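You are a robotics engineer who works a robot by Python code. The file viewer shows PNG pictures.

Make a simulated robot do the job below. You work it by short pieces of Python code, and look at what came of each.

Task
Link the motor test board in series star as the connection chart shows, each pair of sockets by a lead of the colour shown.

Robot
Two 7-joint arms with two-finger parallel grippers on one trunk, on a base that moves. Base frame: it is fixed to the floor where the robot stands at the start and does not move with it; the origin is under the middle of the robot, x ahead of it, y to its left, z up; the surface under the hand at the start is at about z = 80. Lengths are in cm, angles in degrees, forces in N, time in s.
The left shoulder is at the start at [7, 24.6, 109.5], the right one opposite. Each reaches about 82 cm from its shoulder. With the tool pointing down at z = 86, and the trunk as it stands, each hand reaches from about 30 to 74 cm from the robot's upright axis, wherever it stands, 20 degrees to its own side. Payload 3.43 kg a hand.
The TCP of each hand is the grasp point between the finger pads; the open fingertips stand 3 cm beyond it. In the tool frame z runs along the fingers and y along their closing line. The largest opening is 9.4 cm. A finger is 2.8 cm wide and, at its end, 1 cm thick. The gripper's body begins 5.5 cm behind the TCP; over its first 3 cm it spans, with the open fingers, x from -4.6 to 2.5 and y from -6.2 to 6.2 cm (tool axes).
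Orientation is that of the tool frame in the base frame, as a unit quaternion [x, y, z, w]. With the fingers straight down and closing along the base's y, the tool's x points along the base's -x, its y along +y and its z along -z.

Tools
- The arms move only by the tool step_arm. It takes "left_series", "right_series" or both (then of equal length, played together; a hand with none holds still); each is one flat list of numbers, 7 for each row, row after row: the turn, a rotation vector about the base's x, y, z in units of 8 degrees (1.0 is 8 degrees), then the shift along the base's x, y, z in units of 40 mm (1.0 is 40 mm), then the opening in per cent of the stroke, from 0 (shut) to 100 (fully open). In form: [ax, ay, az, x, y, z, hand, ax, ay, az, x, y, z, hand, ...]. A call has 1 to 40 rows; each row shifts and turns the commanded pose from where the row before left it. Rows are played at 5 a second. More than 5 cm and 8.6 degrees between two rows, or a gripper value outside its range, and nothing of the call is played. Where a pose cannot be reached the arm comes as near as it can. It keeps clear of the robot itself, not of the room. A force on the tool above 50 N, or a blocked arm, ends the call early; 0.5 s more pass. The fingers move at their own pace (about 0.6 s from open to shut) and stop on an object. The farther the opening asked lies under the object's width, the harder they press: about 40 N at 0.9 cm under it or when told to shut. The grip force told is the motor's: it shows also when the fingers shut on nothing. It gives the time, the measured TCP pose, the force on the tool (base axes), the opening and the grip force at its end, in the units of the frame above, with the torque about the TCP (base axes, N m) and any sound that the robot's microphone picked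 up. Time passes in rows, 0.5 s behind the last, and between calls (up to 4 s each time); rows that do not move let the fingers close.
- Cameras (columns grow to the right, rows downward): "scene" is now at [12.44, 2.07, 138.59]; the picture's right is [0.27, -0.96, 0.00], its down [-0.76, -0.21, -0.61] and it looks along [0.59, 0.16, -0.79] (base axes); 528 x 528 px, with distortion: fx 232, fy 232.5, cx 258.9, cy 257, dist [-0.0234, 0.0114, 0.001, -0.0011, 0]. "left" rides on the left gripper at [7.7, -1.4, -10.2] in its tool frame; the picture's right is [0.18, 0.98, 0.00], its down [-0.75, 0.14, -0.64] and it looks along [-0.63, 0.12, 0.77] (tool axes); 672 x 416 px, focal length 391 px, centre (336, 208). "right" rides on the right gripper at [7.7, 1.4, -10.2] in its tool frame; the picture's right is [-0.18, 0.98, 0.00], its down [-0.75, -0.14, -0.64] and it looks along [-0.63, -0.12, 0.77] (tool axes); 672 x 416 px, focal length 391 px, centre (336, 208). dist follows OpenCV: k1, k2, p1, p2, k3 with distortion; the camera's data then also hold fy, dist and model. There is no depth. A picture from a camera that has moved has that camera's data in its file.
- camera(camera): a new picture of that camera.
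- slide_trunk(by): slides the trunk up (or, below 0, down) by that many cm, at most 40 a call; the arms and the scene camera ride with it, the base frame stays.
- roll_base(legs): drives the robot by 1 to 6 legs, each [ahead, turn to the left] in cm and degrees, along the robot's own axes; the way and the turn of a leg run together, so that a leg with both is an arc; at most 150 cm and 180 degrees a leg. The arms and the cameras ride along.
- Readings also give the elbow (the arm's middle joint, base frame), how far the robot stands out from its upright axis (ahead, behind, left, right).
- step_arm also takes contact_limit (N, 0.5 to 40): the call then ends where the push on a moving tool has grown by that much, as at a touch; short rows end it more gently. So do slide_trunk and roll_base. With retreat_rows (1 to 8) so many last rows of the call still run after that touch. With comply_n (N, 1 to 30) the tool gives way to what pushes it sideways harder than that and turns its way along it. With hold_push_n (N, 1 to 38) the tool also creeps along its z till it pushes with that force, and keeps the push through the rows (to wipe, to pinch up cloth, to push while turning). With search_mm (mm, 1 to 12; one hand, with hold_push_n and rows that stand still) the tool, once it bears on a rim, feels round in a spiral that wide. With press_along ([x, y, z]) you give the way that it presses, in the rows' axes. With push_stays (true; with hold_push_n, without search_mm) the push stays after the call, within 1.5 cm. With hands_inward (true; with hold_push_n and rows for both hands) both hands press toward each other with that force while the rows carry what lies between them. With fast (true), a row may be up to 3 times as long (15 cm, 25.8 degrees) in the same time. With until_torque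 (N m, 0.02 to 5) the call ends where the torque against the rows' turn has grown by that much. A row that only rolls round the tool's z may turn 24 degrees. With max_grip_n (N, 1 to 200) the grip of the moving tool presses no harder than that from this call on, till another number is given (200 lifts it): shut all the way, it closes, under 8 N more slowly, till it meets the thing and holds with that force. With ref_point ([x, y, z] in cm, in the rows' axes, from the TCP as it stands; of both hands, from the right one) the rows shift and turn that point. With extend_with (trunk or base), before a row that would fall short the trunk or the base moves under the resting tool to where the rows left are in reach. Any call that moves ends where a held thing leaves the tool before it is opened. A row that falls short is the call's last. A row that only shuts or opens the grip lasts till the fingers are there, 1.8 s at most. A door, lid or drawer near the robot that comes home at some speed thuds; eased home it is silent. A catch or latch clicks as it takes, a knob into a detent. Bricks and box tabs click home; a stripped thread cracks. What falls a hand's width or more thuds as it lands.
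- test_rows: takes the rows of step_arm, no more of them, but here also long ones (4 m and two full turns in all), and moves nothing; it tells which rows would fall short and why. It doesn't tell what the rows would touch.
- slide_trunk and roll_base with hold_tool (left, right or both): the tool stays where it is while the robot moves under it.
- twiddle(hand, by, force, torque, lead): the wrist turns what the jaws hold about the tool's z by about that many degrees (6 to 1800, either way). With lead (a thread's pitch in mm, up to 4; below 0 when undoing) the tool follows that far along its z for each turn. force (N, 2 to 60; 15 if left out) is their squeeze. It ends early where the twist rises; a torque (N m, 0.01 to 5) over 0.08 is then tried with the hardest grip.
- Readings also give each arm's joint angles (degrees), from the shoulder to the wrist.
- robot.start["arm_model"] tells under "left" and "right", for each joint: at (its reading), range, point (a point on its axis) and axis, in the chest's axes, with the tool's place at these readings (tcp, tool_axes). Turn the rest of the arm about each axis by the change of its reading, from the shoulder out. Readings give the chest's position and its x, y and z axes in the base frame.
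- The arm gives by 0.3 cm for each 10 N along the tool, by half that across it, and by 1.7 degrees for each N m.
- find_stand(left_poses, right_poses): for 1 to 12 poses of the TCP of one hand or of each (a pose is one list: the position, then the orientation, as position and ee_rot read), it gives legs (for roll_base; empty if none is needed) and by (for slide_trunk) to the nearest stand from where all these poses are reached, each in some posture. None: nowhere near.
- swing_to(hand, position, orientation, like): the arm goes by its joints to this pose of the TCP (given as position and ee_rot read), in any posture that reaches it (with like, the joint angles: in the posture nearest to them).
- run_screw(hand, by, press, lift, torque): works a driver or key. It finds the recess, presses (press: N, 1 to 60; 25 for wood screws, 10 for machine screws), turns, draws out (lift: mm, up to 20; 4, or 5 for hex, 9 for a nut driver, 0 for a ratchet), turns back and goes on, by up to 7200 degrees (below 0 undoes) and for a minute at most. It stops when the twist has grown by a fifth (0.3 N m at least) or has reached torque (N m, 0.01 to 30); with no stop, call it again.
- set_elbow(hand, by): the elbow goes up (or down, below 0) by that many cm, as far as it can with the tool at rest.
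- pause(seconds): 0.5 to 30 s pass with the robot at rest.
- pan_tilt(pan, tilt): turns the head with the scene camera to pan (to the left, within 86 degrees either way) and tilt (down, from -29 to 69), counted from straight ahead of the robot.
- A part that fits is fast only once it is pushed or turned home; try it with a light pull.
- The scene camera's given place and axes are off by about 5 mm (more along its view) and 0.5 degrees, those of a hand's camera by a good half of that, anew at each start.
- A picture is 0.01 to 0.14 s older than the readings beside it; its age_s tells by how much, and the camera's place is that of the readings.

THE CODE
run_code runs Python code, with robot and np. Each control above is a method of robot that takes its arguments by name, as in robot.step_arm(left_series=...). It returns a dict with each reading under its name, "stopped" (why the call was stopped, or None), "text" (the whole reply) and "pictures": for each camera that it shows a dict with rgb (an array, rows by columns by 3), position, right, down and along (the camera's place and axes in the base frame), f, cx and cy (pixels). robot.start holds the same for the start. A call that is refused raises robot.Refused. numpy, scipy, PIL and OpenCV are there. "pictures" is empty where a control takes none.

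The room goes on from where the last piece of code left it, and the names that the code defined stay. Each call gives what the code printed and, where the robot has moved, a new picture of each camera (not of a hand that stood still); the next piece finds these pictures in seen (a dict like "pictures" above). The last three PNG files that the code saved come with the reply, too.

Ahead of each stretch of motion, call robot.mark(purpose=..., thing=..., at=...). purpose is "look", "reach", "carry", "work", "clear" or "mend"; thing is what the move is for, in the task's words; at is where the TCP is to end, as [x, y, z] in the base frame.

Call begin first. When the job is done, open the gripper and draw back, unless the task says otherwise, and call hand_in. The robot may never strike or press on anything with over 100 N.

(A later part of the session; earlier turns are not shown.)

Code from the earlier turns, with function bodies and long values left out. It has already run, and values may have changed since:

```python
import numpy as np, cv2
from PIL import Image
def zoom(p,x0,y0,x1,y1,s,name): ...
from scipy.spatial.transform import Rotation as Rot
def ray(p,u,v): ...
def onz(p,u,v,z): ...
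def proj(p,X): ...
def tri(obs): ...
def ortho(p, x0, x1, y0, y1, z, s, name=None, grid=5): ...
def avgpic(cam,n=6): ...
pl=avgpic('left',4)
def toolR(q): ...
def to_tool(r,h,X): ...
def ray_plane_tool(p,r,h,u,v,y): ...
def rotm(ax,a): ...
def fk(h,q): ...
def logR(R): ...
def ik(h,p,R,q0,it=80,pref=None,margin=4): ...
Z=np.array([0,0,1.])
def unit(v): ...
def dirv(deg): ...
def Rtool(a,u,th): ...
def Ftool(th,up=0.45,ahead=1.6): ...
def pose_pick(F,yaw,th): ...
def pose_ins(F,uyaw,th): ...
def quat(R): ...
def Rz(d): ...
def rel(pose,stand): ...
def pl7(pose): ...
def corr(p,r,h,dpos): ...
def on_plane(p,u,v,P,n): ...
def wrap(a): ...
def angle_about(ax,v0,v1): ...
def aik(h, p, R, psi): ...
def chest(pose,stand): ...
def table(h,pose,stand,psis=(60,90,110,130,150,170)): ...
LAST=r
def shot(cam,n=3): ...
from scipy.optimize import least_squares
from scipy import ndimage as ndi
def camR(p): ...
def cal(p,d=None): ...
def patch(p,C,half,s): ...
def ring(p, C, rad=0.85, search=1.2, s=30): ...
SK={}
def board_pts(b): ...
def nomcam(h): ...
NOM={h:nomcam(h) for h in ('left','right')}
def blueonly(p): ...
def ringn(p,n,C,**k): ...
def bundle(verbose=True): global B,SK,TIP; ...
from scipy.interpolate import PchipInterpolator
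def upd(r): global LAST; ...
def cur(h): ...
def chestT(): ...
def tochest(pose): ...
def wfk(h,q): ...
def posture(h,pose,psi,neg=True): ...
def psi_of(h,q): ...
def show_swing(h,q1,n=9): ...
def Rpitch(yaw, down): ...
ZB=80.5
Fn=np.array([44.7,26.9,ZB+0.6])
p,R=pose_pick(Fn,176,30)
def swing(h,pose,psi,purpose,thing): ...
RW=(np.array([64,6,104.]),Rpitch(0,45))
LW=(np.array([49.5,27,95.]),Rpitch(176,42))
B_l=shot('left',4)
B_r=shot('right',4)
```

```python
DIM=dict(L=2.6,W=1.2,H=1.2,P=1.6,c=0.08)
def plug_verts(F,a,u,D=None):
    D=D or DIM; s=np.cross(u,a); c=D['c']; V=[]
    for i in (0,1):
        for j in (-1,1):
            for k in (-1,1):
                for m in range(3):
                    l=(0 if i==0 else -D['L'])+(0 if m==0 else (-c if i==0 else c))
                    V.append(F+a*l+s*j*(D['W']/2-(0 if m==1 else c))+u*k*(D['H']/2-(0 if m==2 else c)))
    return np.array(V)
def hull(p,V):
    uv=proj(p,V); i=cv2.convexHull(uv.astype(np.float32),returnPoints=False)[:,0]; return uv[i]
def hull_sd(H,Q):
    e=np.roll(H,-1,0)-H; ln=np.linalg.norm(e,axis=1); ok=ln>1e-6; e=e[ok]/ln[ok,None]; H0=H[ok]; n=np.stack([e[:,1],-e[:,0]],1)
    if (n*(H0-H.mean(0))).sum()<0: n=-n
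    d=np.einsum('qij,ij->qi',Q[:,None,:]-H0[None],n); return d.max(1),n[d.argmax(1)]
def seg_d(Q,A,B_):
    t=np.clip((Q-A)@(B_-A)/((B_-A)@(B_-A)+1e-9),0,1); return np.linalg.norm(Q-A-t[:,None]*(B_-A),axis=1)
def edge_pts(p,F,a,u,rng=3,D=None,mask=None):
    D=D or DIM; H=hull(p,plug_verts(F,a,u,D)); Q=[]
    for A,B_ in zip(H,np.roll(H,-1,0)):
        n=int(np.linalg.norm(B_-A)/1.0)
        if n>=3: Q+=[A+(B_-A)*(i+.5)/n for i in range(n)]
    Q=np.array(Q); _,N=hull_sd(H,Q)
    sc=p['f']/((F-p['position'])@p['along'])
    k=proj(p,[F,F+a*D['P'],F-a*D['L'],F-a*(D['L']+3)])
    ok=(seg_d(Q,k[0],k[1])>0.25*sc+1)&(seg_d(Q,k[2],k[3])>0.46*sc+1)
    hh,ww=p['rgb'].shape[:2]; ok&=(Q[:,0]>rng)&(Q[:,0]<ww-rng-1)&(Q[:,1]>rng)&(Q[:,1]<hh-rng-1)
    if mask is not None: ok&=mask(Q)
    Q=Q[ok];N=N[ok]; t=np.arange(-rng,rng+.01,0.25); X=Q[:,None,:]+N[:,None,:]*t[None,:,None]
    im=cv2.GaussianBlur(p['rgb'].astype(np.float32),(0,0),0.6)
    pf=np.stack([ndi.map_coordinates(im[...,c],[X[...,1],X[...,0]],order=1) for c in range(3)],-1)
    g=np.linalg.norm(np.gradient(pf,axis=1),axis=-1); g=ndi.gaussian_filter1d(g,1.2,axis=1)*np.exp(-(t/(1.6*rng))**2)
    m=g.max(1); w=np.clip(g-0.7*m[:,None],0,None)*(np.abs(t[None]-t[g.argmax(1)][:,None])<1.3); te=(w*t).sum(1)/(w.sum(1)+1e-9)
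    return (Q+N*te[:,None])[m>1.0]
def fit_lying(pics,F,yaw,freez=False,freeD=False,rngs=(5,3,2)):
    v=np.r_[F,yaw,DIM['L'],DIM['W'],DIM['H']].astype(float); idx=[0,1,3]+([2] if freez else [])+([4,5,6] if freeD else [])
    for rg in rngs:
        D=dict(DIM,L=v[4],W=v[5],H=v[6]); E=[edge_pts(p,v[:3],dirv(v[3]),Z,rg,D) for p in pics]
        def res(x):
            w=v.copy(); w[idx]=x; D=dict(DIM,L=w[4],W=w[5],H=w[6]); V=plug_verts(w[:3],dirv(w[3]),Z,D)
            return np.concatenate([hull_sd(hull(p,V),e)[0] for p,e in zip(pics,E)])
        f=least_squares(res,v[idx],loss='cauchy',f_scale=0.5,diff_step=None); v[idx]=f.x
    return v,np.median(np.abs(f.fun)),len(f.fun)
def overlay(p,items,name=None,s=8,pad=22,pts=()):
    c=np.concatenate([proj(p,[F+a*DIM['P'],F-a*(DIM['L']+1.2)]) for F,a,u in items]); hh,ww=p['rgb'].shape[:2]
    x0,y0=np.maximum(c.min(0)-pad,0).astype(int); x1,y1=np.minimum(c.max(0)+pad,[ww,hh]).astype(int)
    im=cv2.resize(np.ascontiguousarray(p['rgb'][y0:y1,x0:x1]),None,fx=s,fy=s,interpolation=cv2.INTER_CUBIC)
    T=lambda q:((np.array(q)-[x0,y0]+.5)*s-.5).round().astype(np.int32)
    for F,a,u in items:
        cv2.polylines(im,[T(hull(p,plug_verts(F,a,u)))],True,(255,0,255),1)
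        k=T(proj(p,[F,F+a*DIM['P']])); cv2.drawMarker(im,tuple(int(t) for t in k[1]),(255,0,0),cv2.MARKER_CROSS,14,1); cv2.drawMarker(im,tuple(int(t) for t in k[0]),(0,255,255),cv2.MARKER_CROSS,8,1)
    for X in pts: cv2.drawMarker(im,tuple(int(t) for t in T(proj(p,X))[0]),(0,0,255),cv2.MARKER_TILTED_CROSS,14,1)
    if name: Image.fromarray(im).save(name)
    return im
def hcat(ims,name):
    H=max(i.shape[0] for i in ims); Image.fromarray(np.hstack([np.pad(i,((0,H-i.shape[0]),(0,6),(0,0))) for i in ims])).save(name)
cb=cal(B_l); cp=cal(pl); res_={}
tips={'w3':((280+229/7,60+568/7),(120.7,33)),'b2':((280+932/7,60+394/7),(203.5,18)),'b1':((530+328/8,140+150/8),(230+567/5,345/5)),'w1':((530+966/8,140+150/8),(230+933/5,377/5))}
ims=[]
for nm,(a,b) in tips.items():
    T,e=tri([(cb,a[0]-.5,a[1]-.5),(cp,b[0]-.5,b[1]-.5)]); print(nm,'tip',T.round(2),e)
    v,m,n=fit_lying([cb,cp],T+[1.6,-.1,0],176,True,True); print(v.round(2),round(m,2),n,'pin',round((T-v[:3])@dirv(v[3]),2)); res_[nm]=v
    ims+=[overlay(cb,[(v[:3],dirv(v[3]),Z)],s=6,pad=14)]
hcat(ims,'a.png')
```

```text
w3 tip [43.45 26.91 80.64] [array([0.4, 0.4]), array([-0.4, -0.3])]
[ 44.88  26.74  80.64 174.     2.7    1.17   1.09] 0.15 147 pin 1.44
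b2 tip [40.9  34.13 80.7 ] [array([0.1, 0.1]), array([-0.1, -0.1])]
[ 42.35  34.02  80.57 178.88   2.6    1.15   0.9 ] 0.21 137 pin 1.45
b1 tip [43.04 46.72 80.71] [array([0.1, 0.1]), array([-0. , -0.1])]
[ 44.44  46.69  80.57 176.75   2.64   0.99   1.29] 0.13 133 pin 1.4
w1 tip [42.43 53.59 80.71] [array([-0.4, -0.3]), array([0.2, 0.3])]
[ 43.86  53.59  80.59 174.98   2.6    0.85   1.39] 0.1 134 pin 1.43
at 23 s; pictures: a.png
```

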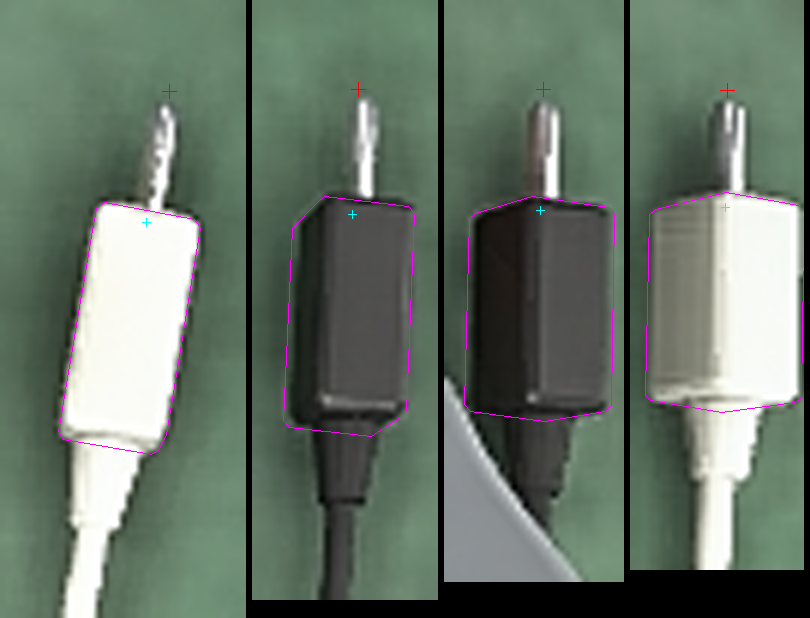

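```python
DIM.update(L=2.6,W=1.12,H=1.12,P=1.47)
ZB=80.08; ZP=ZB+0.56; TH=30
def Ftool(th=30,up=0.45,ahead=1.7):
    t=np.radians(th); a=np.array([np.sin(t),0,np.cos(t)]); u=np.array([np.cos(t),0,-np.sin(t)])
    return np.array([-1.35,0,3.0])+up*u+ahead*a
FT=Ftool()
def pic_tool(p):
    N=NOM[p['cam']]; R=camR(p)@camR(N).T; return np.array(p['position'])-R@N['position'],R
GRIP={'left':100.,'right':100.}
def make_rows(paths,grips=None,v=4.2,w=7.6,start=None,ease=2,nmin=2):
    # paths: {hand:[pose,...]} equal lengths; grips: {hand:[value at each waypoint]}
    hs=list(paths); K={}; n=len(paths[hs[0]])
    for h in hs: K[h]=[(start or {}).get(h,cur(h))]+list(paths[h])
    seg=np.zeros(n)
    for h in hs:
        for i in range(n):
            a,b=K[h][i],K[h][i+1]
            seg[i]=max(seg[i],np.linalg.norm(b[0]-a[0])/v,np.degrees(np.linalg.norm(logR(b[1]@a[1].T)))/w,0.3)
    T=np.r_[0,np.cumsum(seg)]; fs={}
    for h in hs:
        Rm=Rot.from_matrix([k[1] for k in K[h]]).mean().as_matrix()
        g=[GRIP[h]]+list((grips or {}).get(h,[GRIP[h]]*n))
        Y=np.array([np.r_[k[0]+k[1]@FT,logR(k[1]@Rm.T),gg] for k,gg in zip(K[h],g)])
        fs[h]=(PchipInterpolator(T,Y),Rm)
    ts=np.linspace(0,T[-1],200); cost=np.zeros(199)
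    def at(h,t):
        y=fs[h][0](t); R=Rot.from_rotvec(y[...,3:6]).as_matrix()@fs[h][1]; return y[...,:3]-R@FT,R,y[...,6]
    for h in hs:
        P,R,_=at(h,ts); dr=np.degrees(Rot.from_matrix(R[1:]@R[:-1].transpose(0,2,1)).magnitude())
        cost=np.maximum(cost,np.maximum(np.linalg.norm(np.diff(P,axis=0),axis=1)/v,dr/w))
    C=np.r_[0,np.cumsum(cost+1e-4)]
    N=max(nmin,int(np.ceil(C[-1]+0.5*ease*1.0)))
    while True:
        sp=np.minimum(1,np.minimum(np.arange(1,N+1),np.arange(N,0,-1))/(ease+0.6)) if ease else np.ones(N)
        if sp.sum()>=C[-1]: break
        N+=1
    tt=np.interp(np.r_[0,np.cumsum(sp)]/sp.sum()*C[-1],C,ts); out={}; poses={}
    for h in hs:
        P,R,g=at(h,tt); rv=np.degrees(Rot.from_matrix(R[1:]@R[:-1].transpose(0,2,1)).as_rotvec())/8
        out[h]=np.c_[rv,np.diff(P,axis=0)/4,np.clip(g[1:],0,100)]; poses[h]=list(zip(P,R))
    return out,poses
def ser(rows): return {h+'_series':[float(x) for x in np.array(v).ravel()] for h,v in rows.items()}
def brief(r,hs):
    print('t',r['time'],'stopped',r['stopped'],'|',{k:v for k,v in r.items() if 'sound' in k or 'short' in k or 'heard' in k})
    for h in hs: print(' ',h,r[h+'_position'],'F',r[h+'_contact_force'],'w',r[h+'_width'],'g',r[h+'_finger_force'],'q',r[h+'_joint angles'],'psi,L',np.round(psi_of(h,r[h+'_joint angles'])))
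def test(rows):
    return robot.test_rows(**ser(rows))['text']
def play(rows,check=True,**kw):
    N=len(next(iter(rows.values())))
    for i in range(0,N,40):
        part={h:np.array(v)[i:i+40] for h,v in rows.items()}
        if check:
            t=test(part)
            if 'short' in t: print('NOT PLAYED:',t); return None
        r=upd(robot.step_arm(**ser(part),**kw))
        for h in rows: GRIP[h]=float(part[h][-1][6])
        if r['stopped']: break
    brief(r,list(rows)); return r
def mark(purpose,thing,pose): robot.mark(purpose=purpose,thing=thing,at=[round(float(x),2) for x in pose[0]])
def up(pose,d): return (pose[0]+np.array(d,float),pose[1])
v,m,n=fit_lying([cb],np.r_[res_['w3'][:2],ZP],174); print(v.round(2),m,n)
G=pose_pick(v[:3],v[3],TH); PRE=up(G,[0.3,0,2.2])
rows,_=make_rows({'left':[PRE]},{'left':[28]},start={'left':pic_tool(B_l)})
print(len(rows['left']),test(rows))
mark('reach','white lead, near plug',PRE); r=play(rows)
C_l=shot('left'); print('target',PRE[0].round(2),'by camera',pic_tool(C_l)[0].round(2),np.degrees(logR(pic_tool(C_l)[1]@PRE[1].T)).round(2))
v2,m,n=fit_lying([cal(C_l)],v[:3],v[3]); print(v2.round(2),m,n)
v3,m,n=fit_lying([cal(C_l),cb,cp],v[:3],v[3],True); print(v3.round(2),m,n)
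overlay(cal(C_l),[(v2[:3],dirv(v2[3]),Z)],'a.png',s=7,pad=35);
```

```text
[ 44.85  26.73  80.64 174.35   2.6    1.12   1.12] 0.32460585109292417 77
5 every row is in reach
t 24.3 stopped None | {}
  left [48.79, 26.4, 84.89] F [-0.3, -0.1, -0.7] w 2.58 g 0.0 q [87.0, -12.0, 60.5, 47.9, 23.2, -125.5, 99.6] psi,L [115.  59.]
target [48.76 26.37 85.06] by camera [48.9  26.46 84.9 ] [0.04 0.15 0.18]
[ 44.89  26.78  80.64 174.73   2.6    1.12   1.12] 0.5145801680341013 125
[ 44.93  26.76  80.72 174.33   2.6    1.12   1.12] 0.39472700287574813 269
at 24 s; pictures: scene, left, a.png
```

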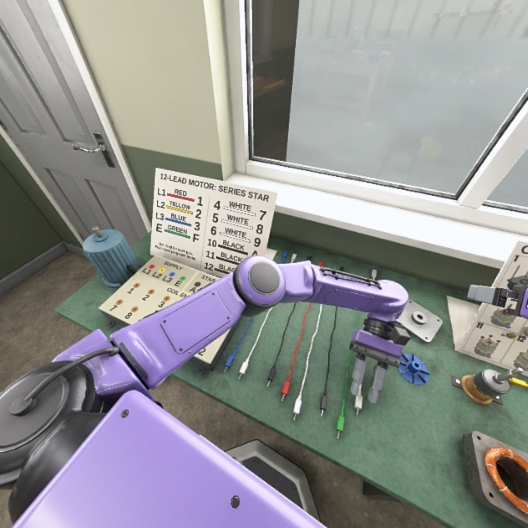

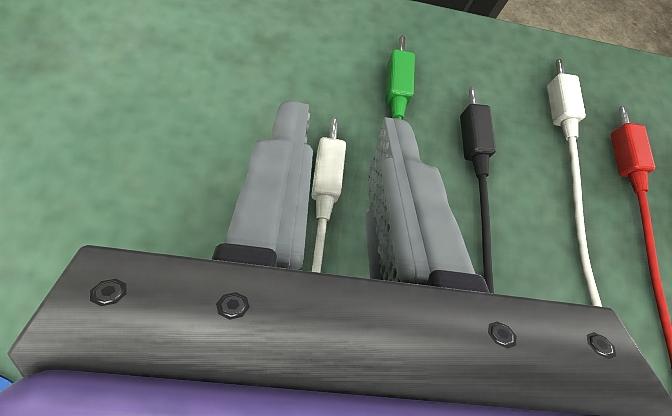

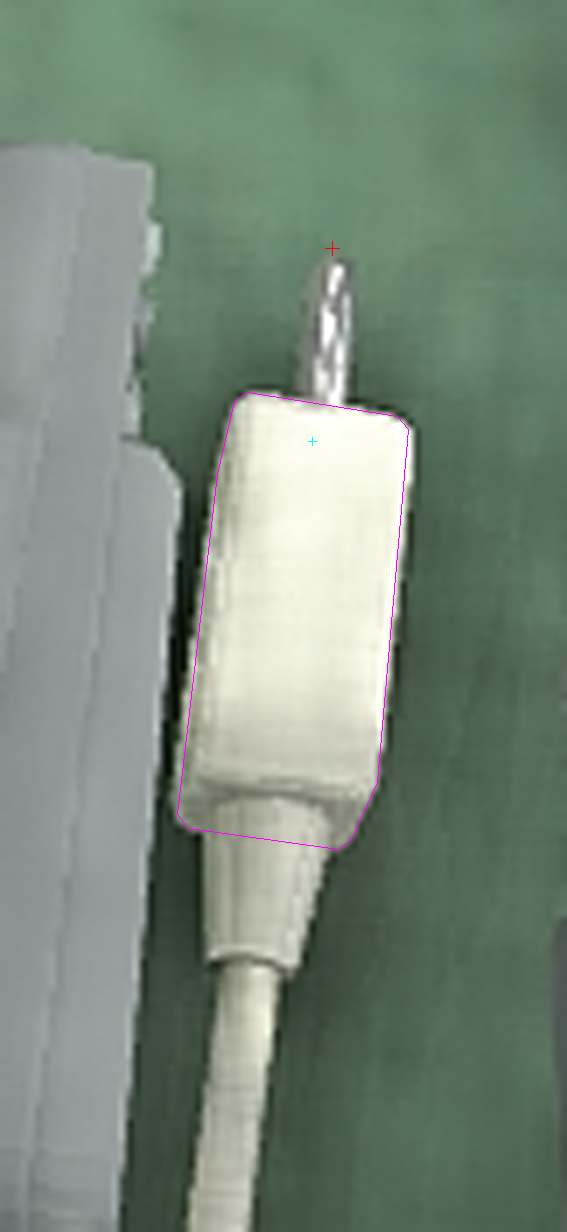

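```python
DIM.update(L=2.6,W=1.2,H=1.2,P=1.42)
v3,m,n=fit_lying([cal(C_l),cb,cp],v[:3],v[3],True); print(v3.round(2),m,n)
ZP=80.70; ZB=ZP-0.6
v2,m,n=fit_lying([cal(C_l)],np.r_[v[:2],ZP],v[3]); print(v2.round(2),m,n)
FT=Ftool(30,0.5,1.7)
G=pose_pick(v2[:3],v2[3],TH) if False else (v2[:3]-Rtool(dirv(v2[3]),Z,TH)@FT,Rtool(dirv(v2[3]),Z,TH))
s_=pic_tool(C_l)
r1,_=make_rows({'left':[up(G,[0,0,0.35])]},start={'left':s_},v=1.0,ease=0)
rows={'left':np.vstack([r1['left'],np.tile([0,0,0,0,0,-0.15/4,28],(6,1))])}
mark('reach','white lead, near plug',G); r=play(rows,contact_limit=3); print(r['text'])
D_l=shot('left'); print('target',G[0].round(2),'by camera',pic_tool(D_l)[0].round(2))
v4,m,n=fit_lying([cal(D_l)],v2[:3],v2[3]); print(v4.round(2),m,n)
overlay(cal(D_l),[(v4[:3],dirv(v4[3]),Z)],'a.png',s=7,pad=45);
```

```text
[ 44.93  26.78  80.68 173.22   2.6    1.2    1.2 ] 0.36319555103328316 273
[ 44.95  26.79  80.7  172.95   2.6    1.2    1.2 ] 0.26320611846141323 130
t 26.6 stopped stopped in row 8 (left hand): the force on the tool changed by as much as was asked; the commanded pose now lies on the row's line, as far along as the tool got | {}
  left [48.47, 26.18, 82.76] F [0.0, -0.1, 1.3] w 2.58 g 0.0 q [83.2, -14.1, 60.9, 43.9, 21.1, -127.7, 99.3] psi,L [113.  60.]
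time: 26.6
left_position: [48.47, 26.18, 82.76]
left_ee_rot: [0.054, 0.864, 0.031, -0.5]
left_contact_force: [0.0, -0.1, 1.3]
left_torque: [-0.01, 0.03, -0.02]
left_width: 2.58
left_finger_force: 0.0
left_joint angles: [83.2, -14.1, 60.9, 43.9, 21.1, -127.7, 99.3]
left_elbow: [49.85, 51.4, 104.74]
right_position: [64.0, 5.96, 104.01]
right_ee_rot: [0.924, 0.001, 0.383, 0.001]
right_contact_force: [0.6, 0.4, -0.4]
right_torque: [-0.02, 0.01, -0.01]
right_width: 9.39
right_finger_force: 0.0
right_joint angles: [169.2, 13.5, -2.3, 119.1, 12.1, -7.1, 151.8]
right_elbow: [23.1, 9.0, 136.51]
left joints allow a turn about the tool's z of: [310.0, -80.0]
trunk travel left (down, up): [-67.5, 16.5]
robot x, y, heading: [13.57, 42.67, -10.2]
stands out: [60.0, 27.2, 31.2, 37.3]
chest position: [13.56, 42.51, 109.49]
chest axes: [[0.9848, -0.1738, 0.0], [0.1738, 0.9848, 0.0001], [0.0, -0.0001, 1.0]]
head pan, tilt: [27.9, 45.1]
stopped in row 8 (left hand): the force on the tool changed by as much as was asked; the commanded pose now lies on the row's line, as far along as the tool got
target [48.54 26.35 82.87] by camera [48.37 26.22 82.77]
[ 44.92  26.69  80.7  172.53   2.6    1.2    1.2 ] 0.5049234932634912 151
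at 27 s; pictures: scene, left, a.png
```

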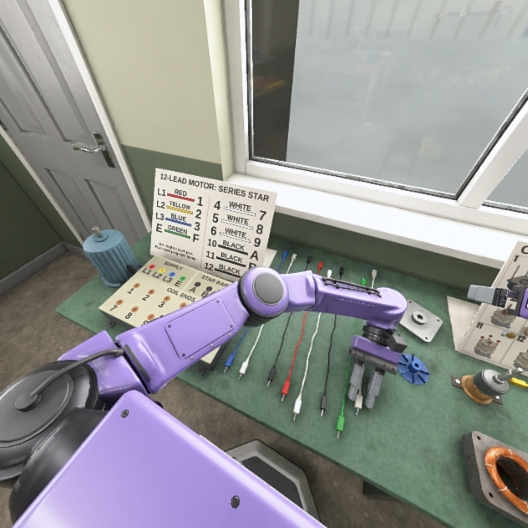

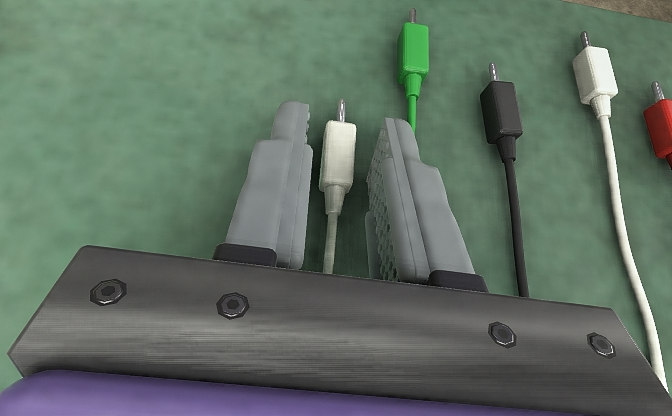

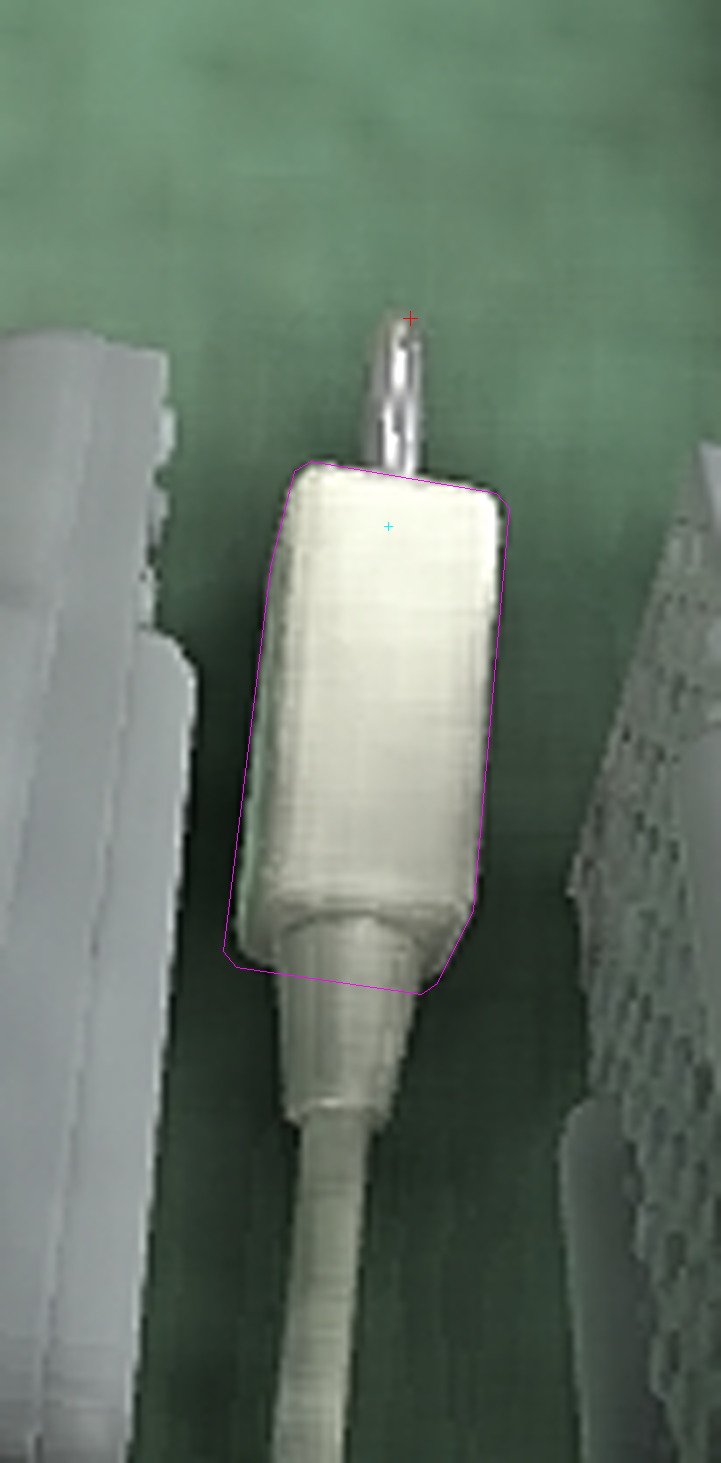

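```python
DIM.update(L=2.6,W=1.18,H=1.18,P=1.42,c=0.12)
mark('reach','white lead, near plug',G)
rows={'left':np.array([[0,0,0,0.14/4,0.05/4,0.08/4,22],[0,0,0,0,0,0,0]])}
r=play(rows,check=False)
E_l=shot('left')
def intool(p):
    q=cal(NOM[p['cam']]); q['rgb']=p['rgb']; return q
AT=np.array([np.sin(np.radians(TH)),0,np.cos(np.radians(TH))]); UT=np.array([AT[2],0,-AT[0]])
print(pic_tool(E_l)[0].round(2))
overlay(intool(E_l),[(FT,AT,UT)],'a.png',s=7,pad=45);
```

```text
t 27.3 stopped None | {}
  left [48.48, 26.18, 82.79] F [-1.0, 0.0, 0.0] w 1.06 g 40.0 q [83.3, -14.1, 60.9, 43.9, 21.2, -127.7, 99.3] psi,L [113.  60.]
[48.4 26.2 82.8]
at 27 s; pictures: scene, left, a.png
```

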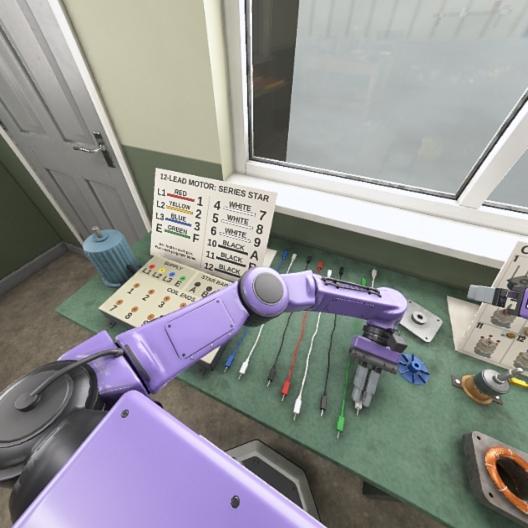

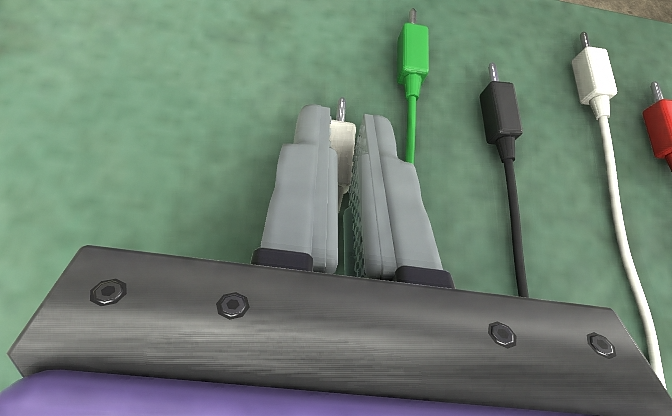

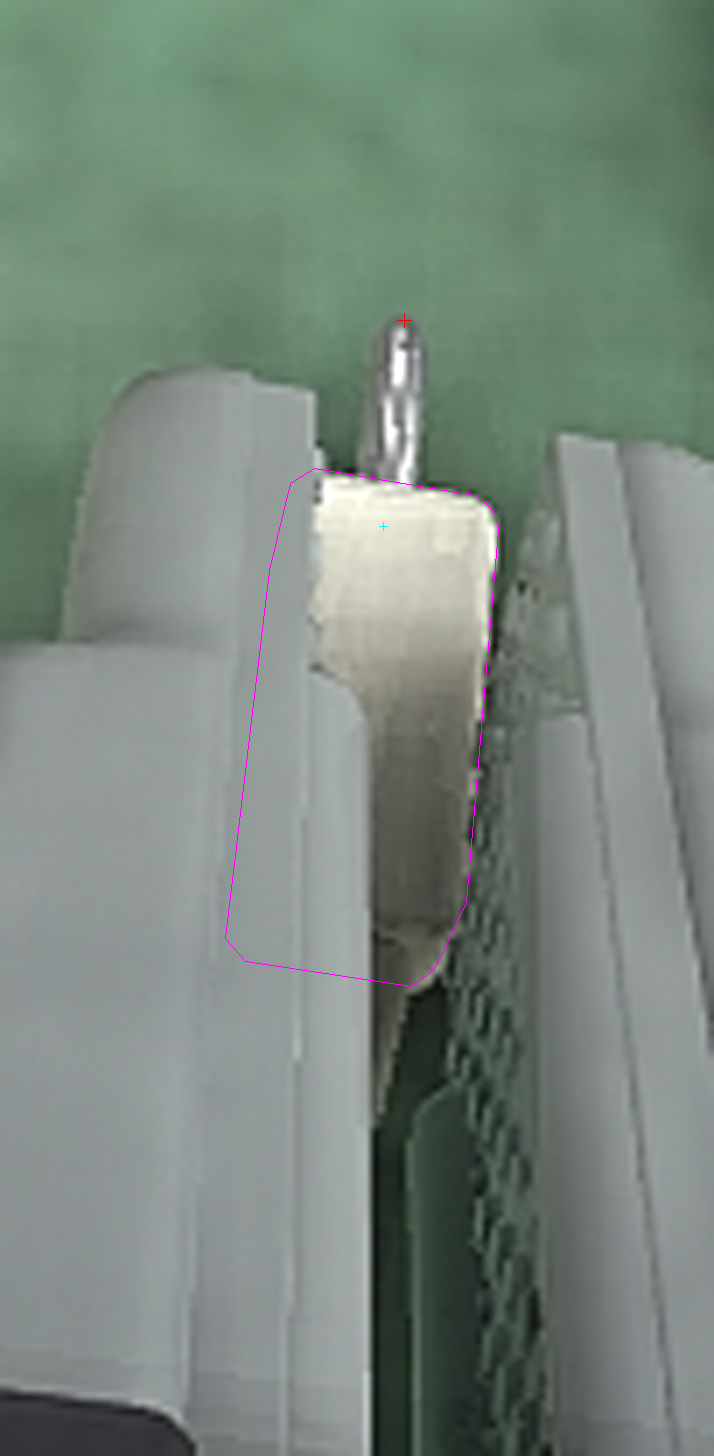

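```python
def pose_pick(F,yaw,th=30):
    R=Rtool(dirv(yaw),Z,th); return np.array(F,float)-R@FT,R
def pose_ins(F,uyaw,th=30):
    R=Rtool(-Z,dirv(uyaw),th); return np.array(F,float)-R@FT,R
def atF(F,R): return np.array(F,float)-R@FT,R
def Fof(pose): return pose[0]+pose[1]@FT
def rmix(R0,R1,t): return Rot.from_rotvec(logR(R1@R0.T)*t).as_matrix()@R0
def spheres(h,pose,psi):
    p,R=pose; s=-1 if h=='left' else 1; L=[]
    for z in (0,-2,-4): L.append(('finger',p+R@[0,0,z],1.6))
    for x in (-2.6,0.5):
        for y in (-4.2,0,4.2):
            for z in (-7.5,-10): L.append(('body',p+R@[x,y,z],2.2))
    for z in (-13,-16): L.append(('flange',p+R@[0,0,z],4.6))
    L.append(('cam',p+R@[8.4,1.5*s,-11.1],3.0))
    c,Rc=chestT(); Sx=c+Rc@[7,-24.62*s,0]; W=p-19*R[:,2]; d=W-Sx; Ln=min(np.linalg.norm(d),62.6); n=unit(d)
    dn=unit(-Z-n*(-Z@n)); out=np.cross(n,dn)*(-s); e=np.cos(np.radians(psi))*dn+np.sin(np.radians(psi))*out
    a=(29.05**2-33.63**2+Ln*Ln)/(2*Ln); E=Sx+a*n+np.sqrt(max(0,29.05**2-a*a))*e
    L.append(('wrist',W,6.0))
    for t in np.linspace(.15,1,7): L.append(('fore',W+(E-W)*t,5.5 if t<1 else 7))
    for t in np.linspace(.2,.8,4): L.append(('upper',E+(Sx-E)*t,6.5))
    return [l[0] for l in L],np.array([l[1] for l in L]),np.array([l[2] for l in L])
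ED=dirv(-6.1); EY=dirv(83.9)
def sd_box(P,c,R,hs):
    q=np.abs((P-c)@R)-hs; return np.linalg.norm(np.maximum(q,0),axis=1)+np.minimum(q.max(1),0)
RB=np.stack([ED,EY,Z],1)
def panel(b0,b1,back,top):
    b0=np.array(b0,float);b1=np.array(b1,float); e=unit(b1-b0); n=np.cross(e,Z); n*=np.sign(n[0]); upv=n*back+Z*(top-b0[2]); l=np.linalg.norm(upv); upv/=l
    return (b0+b1)/2+upv*l/2,np.stack([e,upv,np.cross(e,upv)],1),np.array([np.linalg.norm(b1-b0)/2,l/2,0.3])
ENV={'bench':(np.array([62,20,77.1]),RB,np.array([30,150,3])),
     'board':(np.array([55.6,77.0,82.5]),RB,np.array([12,18.1,2.5])),
     'chart':panel([69,57,80.1],[73.3,98,80.1],15,106),'chart2':panel([62.3,-39,80.1],[66.3,2.5,80.1],14.5,106),
     'sill':(np.array([94,20,96.7]),RB,np.array([10,150,1.7])),
     'motor':(np.array([62,104,87.5]),RB,np.array([6.5,6.5,7.5])),'shaft':(np.array([62,104,95]),RB,np.array([1,1,4.5])),
     'rotor':(np.array([55,0.5,87]),RB,np.array([2.3,2.3,7])),'fan':(np.array([57,14,81.6]),RB,np.array([3.7,3.7,1.6])),
     'plate':(np.array([71.5,11,81.5]),RB,np.array([3,3,1.5])),'stator':(np.array([42,2,82.5]),RB,np.array([5.5,5.5,2.6])),
     'rods':(np.array([46.5,-15.5,87]),RB,np.array([5.5,5.5,7]))}
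def clearance(poses,psis=None,show=3.0):
    hs=['left','right']; N=len(next(iter(poses.values()))); best={}
    for i in range(N):
        Sp={h:spheres(h,poses[h][i] if h in poses else cur(h),(psis or {}).get(h) or psi_of(h,LAST[h+'_joint angles'])[0]) for h in hs}
        a,b=Sp['left'],Sp['right']; D=np.linalg.norm(a[1][:,None]-b[1][None],axis=2)-a[2][:,None]-b[2][None]; j,k=np.unravel_index(D.argmin(),D.shape)
        if D[j,k]<best.get('arms',(99,))[0]: best['arms']=(round(D[j,k],1),i,a[0][j],b[0][k])
        for h in poses:
            for nm,e in ENV.items():
                d=sd_box(Sp[h][1],*e)-Sp[h][2]
                if nm in('bench','board'): d[:3]=99
                j=d.argmin()
                if d[j]<best.get(h[0]+':'+nm,(show,))[0]: best[h[0]+':'+nm]=(round(d[j],1),i,Sp[h][0][j])
    FF={h:np.array([Fof(q) for q in poses[h]]) if h in poses else Fof(cur(h))[None] for h in hs}
    print('clear',{k:(float(v[0]),)+tuple(v[1:]) for k,v in best.items()},'plug gap max %.1f'%np.linalg.norm(FF['left']-FF['right'],axis=1).max())
cbr=cal(B_r); FAR={}
for nm,(u,v_),yw in (('w3',(1083,105),-5),('g',(912,448),-5),('b2',(522,355),0),('w2',(330,532),-3),('r',(152,415),-3)):
    c=onz(cbr,u/6-.4,v_/6-.4,ZP); w,m,n=fit_lying([cbr],c+1.3*dirv(yw),yw); FAR[nm]=w; print(nm,w[:4].round(2),round(m,2),n)
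Lc=cur('left'); RinsL=pose_ins(SK['7'],130)[1]
Lp=[atF(Fof(Lc)+[0.3,0.3,2.5],rmix(Lc[1],RinsL,0.06)),atF([49,32,87],rmix(Lc[1],RinsL,0.42)),atF([51.5,36,87],rmix(Lc[1],RinsL,0.7))]
GR=pose_pick(FAR['w3'][:3],FAR['w3'][3]); PRER=up(GR,[-3.0,0.3,3.0]); Rc=cur('right')
Rp=[Rc,(np.array([67,9,101.]),Rpitch(0,43)),(np.array([73,18,93.]),Rpitch(-3,36)),PRER]
Lp=Lp+[Lp[-1]]
rows,poses=make_rows({'left':Lp,'right':Rp},{'right':[100,70,40,28]})
print(len(rows['left']),test(rows)); clearance(poses,{'right':150}); clearance(poses,{'right':100})
```

```text
w3 [88.33 21.98 80.7  -6.16] 0.18 56
g [83.05 25.51 80.7  -5.31] 0.09 54
b2 [86.04 32.68 80.7  -1.2 ] 0.2 55
w2 [83.58 36.47 80.7  -3.75] 0.04 57
r [86.29 39.78 80.7  -3.3 ] 0.03 57
15 every row is in reach
clear {'arms': (6.5, 12, 'body', 'wrist'), 'l:bench': (2.0, 0, 'body'), 'l:fan': (1.1, 0, 'body')} plug gap max 36.7
clear {'arms': (6.5, 12, 'body', 'wrist'), 'l:bench': (2.0, 0, 'body'), 'l:fan': (1.1, 0, 'body')} plug gap max 36.7
at 27 s; pictures: scene
```

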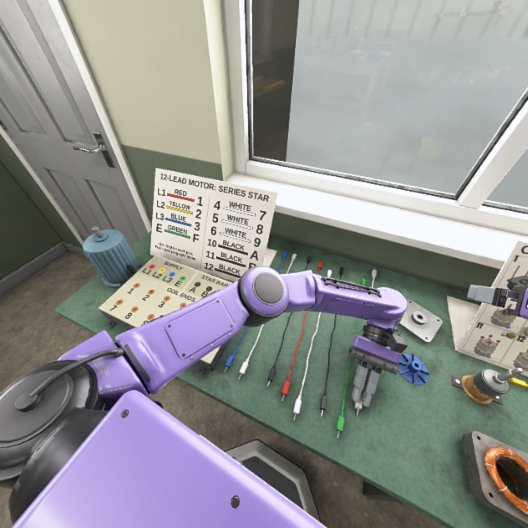

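```python
Lp=[atF(Fof(Lc)+[0.8,0.3,2.2],rmix(Lc[1],RinsL,0.06)),atF([51,31.5,85],rmix(Lc[1],RinsL,0.42)),atF([55,36,85],rmix(Lc[1],RinsL,0.7))]
Lp=Lp+[Lp[-1]]
rows,poses=make_rows({'left':Lp,'right':Rp},{'right':[100,70,40,28]})
clearance(poses,{'right':150})
mark('reach','white lead, far plug',PRER); r=play(rows)
C_r=shot('right'); C_l=shot('left')
print('target',PRER[0].round(2),'by camera',pic_tool(C_r)[0].round(2),np.degrees(logR(pic_tool(C_r)[1]@PRER[1].T)).round(2))
```

```text
clear {'arms': (4.4, 13, 'body', 'wrist'), 'l:bench': (2.0, 0, 'body'), 'l:fan': (1.1, 0, 'body')} plug gap max 36.5
t 31.0 stopped None | {}
  left [55.16, 36.71, 89.31] F [-0.6, 0.0, -0.2] w 1.06 g 40.1 q [112.1, 25.6, 65.8, 110.6, -52.8, -73.2, 70.1] psi,L [114.  41.]
  right [81.87, 22.65, 85.62] F [0.3, -0.9, 0.1] w 2.59 g 0.0 q [116.4, -8.9, 16.7, 79.7, 24.6, 33.9, 137.5] psi,L [168.  52.]
target [81.73 22.67 85.87] by camera [81.76 22.72 85.58] [-0.07 -0.22 -0.14]
at 31 s; pictures: scene, right, left
```

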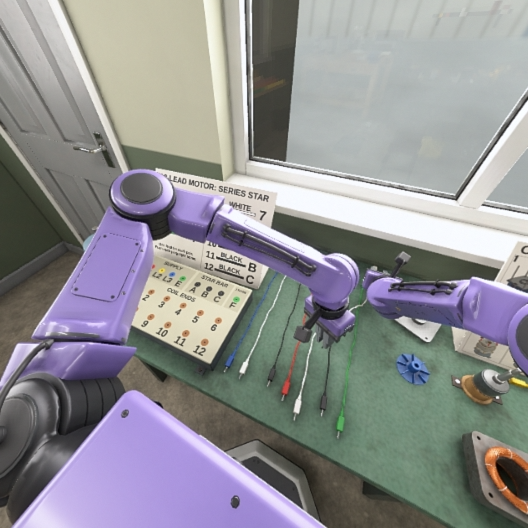

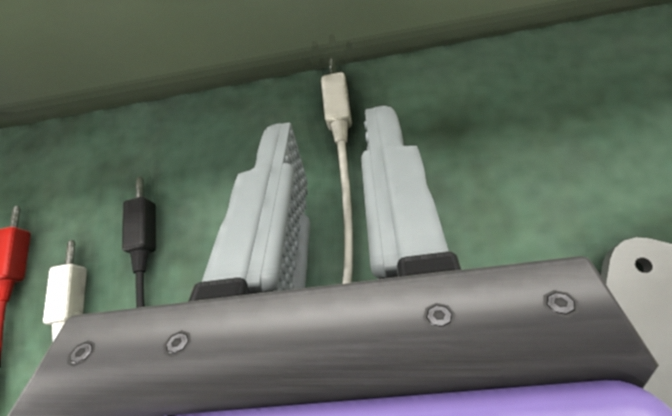

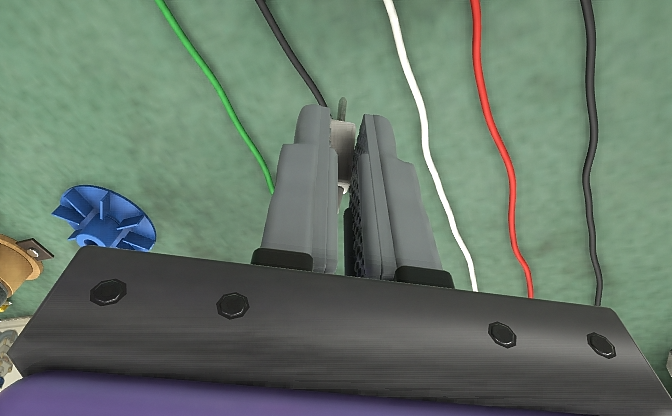

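```python
_aik=aik
def aik(h,p,R,psi):
    out=_aik(h,p,R,psi)
    if h=='right': out=[(q*np.r_[np.ones(6),-1],E) for q,E in out]
    return out
w,m,n=fit_lying([cal(C_r)],FAR['w3'][:3],FAR['w3'][3]); print(w[:4].round(2),m,n)
w2,m,n=fit_lying([cal(C_r),cbr],FAR['w3'][:3],FAR['w3'][3],True); print(w2[:4].round(2),m,n)
overlay(cal(C_r),[(w[:3],dirv(w[3]),Z)],'a.png',s=8,pad=25)
GR=pose_pick(w[:3],w[3])
def sols(h,pose,psis=(90,110,130,150,170)):
    for psi in psis:
        print('   ',psi,' | '.join(str(np.round(q).astype(int).tolist()) for q,E in aik(h,*tochest(pose),psi)))
print('pick');sols('right',GR)
for u in (-80,-96,-120): print('ins 4',u);sols('right',pose_ins(SK['4']+[0,0,3],u))
for u in (-96,-120,-150):
    RinsR=pose_ins(SK['4'],u)[1]
    Rp=[GR,atF(Fof(GR)+[-3,0.3,2],rmix(GR[1],RinsR,0.03)),atF([72,30,90],rmix(GR[1],RinsR,0.35)),atF([60,50,93],rmix(GR[1],RinsR,0.8)),pose_ins(SK['4']+[0,0,4],u)]
    rows,poses=make_rows({'right':Rp}); print(u,len(rows['right']),test(rows))
```

```text
[88.7  22.06 80.7  -5.15] 0.18898324742269512 87
[88.73 22.07 80.53 -5.17] 0.24795781016806462 139
pick
    90 [75, 19, 84, 66, 5, 50, 67] | [75, 19, 84, 66, -149, -50, -87]
    110 [86, 16, 65, 66, 13, 46, 83] | [86, 16, 65, 66, -143, -46, -74]
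    130 [96, 9, 46, 66, 20, 40, 99] | [96, 9, 46, 66, -140, -40, -60]
    150 [103, 0, 29, 66, 25, 34, 117] | [103, 0, 29, 66, -138, -34, -46]
    170 [107, -11, 13, 66, 27, 27, 138] | [107, -11, 13, 66, -139, -27, -28]
ins 4 -80
    90 
    110 
    130 
    150 
    170 
ins 4 -96
    90 
    110 
    130 
    150 
    170 
ins 4 -120
    90 
    110 
    130 
    150 
    170 
-96 22 right hand would fall short: row 8, 9, 10, 11, 12, 13, 14, 15, 16, 17, 18, 19, 20, 21, 22 (row 8: the arm would meet the other arm; short by 2.3 cm and 6.0 degrees; no clear posture reaches the last pose from here; with extend_with the robot looks for a place from which the rows are in reach)
-120 24 right hand would fall short: row 8, 9, 10, 11, 12, 13, 14, 15, 16, 17, 18, 19, 20, 21, 22, 23, 24 (row 8: the arm would meet the other arm; short by 1.9 cm and 5.0 degrees; no clear posture reaches the last pose from here; with extend_with the robot looks for a place from which the rows are in reach)
-150 26 right hand would fall short: row 8, 9, 10, 11, 12, 13, 14, 15, 16, 17, 18, 19, 20, 21, 22, 23, 24, 25, 26 (row 8: the arm would meet the other arm; short by 2.1 cm and 7.0 degrees; no clear posture reaches the last pose from here; with extend_with the robot looks for a place from which the rows are in reach)
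at 31 s; pictures: scene, a.png
```

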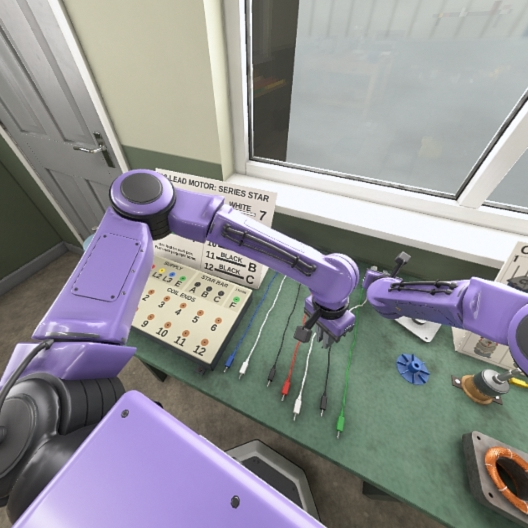

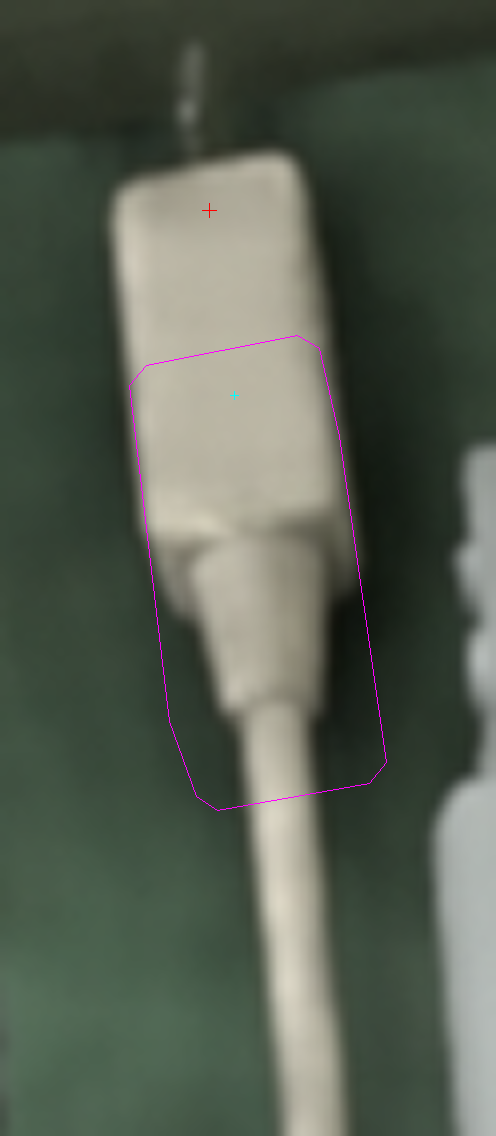

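```python
c=onz(cal(C_r),336,98,ZP); w,m,n=fit_lying([cal(C_r)],c+1.3*dirv(-5),-5,rngs=(6,4,3,2)); print(w[:4].round(2),m,n)
overlay(cal(C_r),[(w[:3],dirv(w[3]),Z)],'a.png',s=8,pad=25)
C_s=shot('scene',5); zoom(C_s,280,200,450,400,6,'b.png')
cs=cal(C_s)
for u,v_ in ((100,113),(200,96),(450,47),(600,18)): print('bench back',onz(cal(C_r),u,v_,ZB).round(1))
for z in (97.5,98.3,99): print('sill',z,[onz(cs,u,v_,z).round(1) for u,v_ in ((300,211),(440,254))])
zoom(C_s,250,160,500,300,5,'c.png')
```

```text
[90.06 21.92 80.7  -5.85] 0.09607016468606289 118
bench back [92.7 35.4 80.1]
bench back [91.9 29.3 80.1]
bench back [90.6 15.7 80.1]
bench back [89.8  8.4 80.1]
sill 97.5 [array([89.9, 50.2, 97.5]), array([82.2, 11.7, 97.5])]
sill 98.3 [array([88.7, 50.1, 98.3]), array([81.1, 12.3, 98.3])]
sill 99 [array([87.7, 50. , 99. ]), array([80.2, 12.8, 99. ])]
at 31 s; pictures: a.png, b.png, c.png
```

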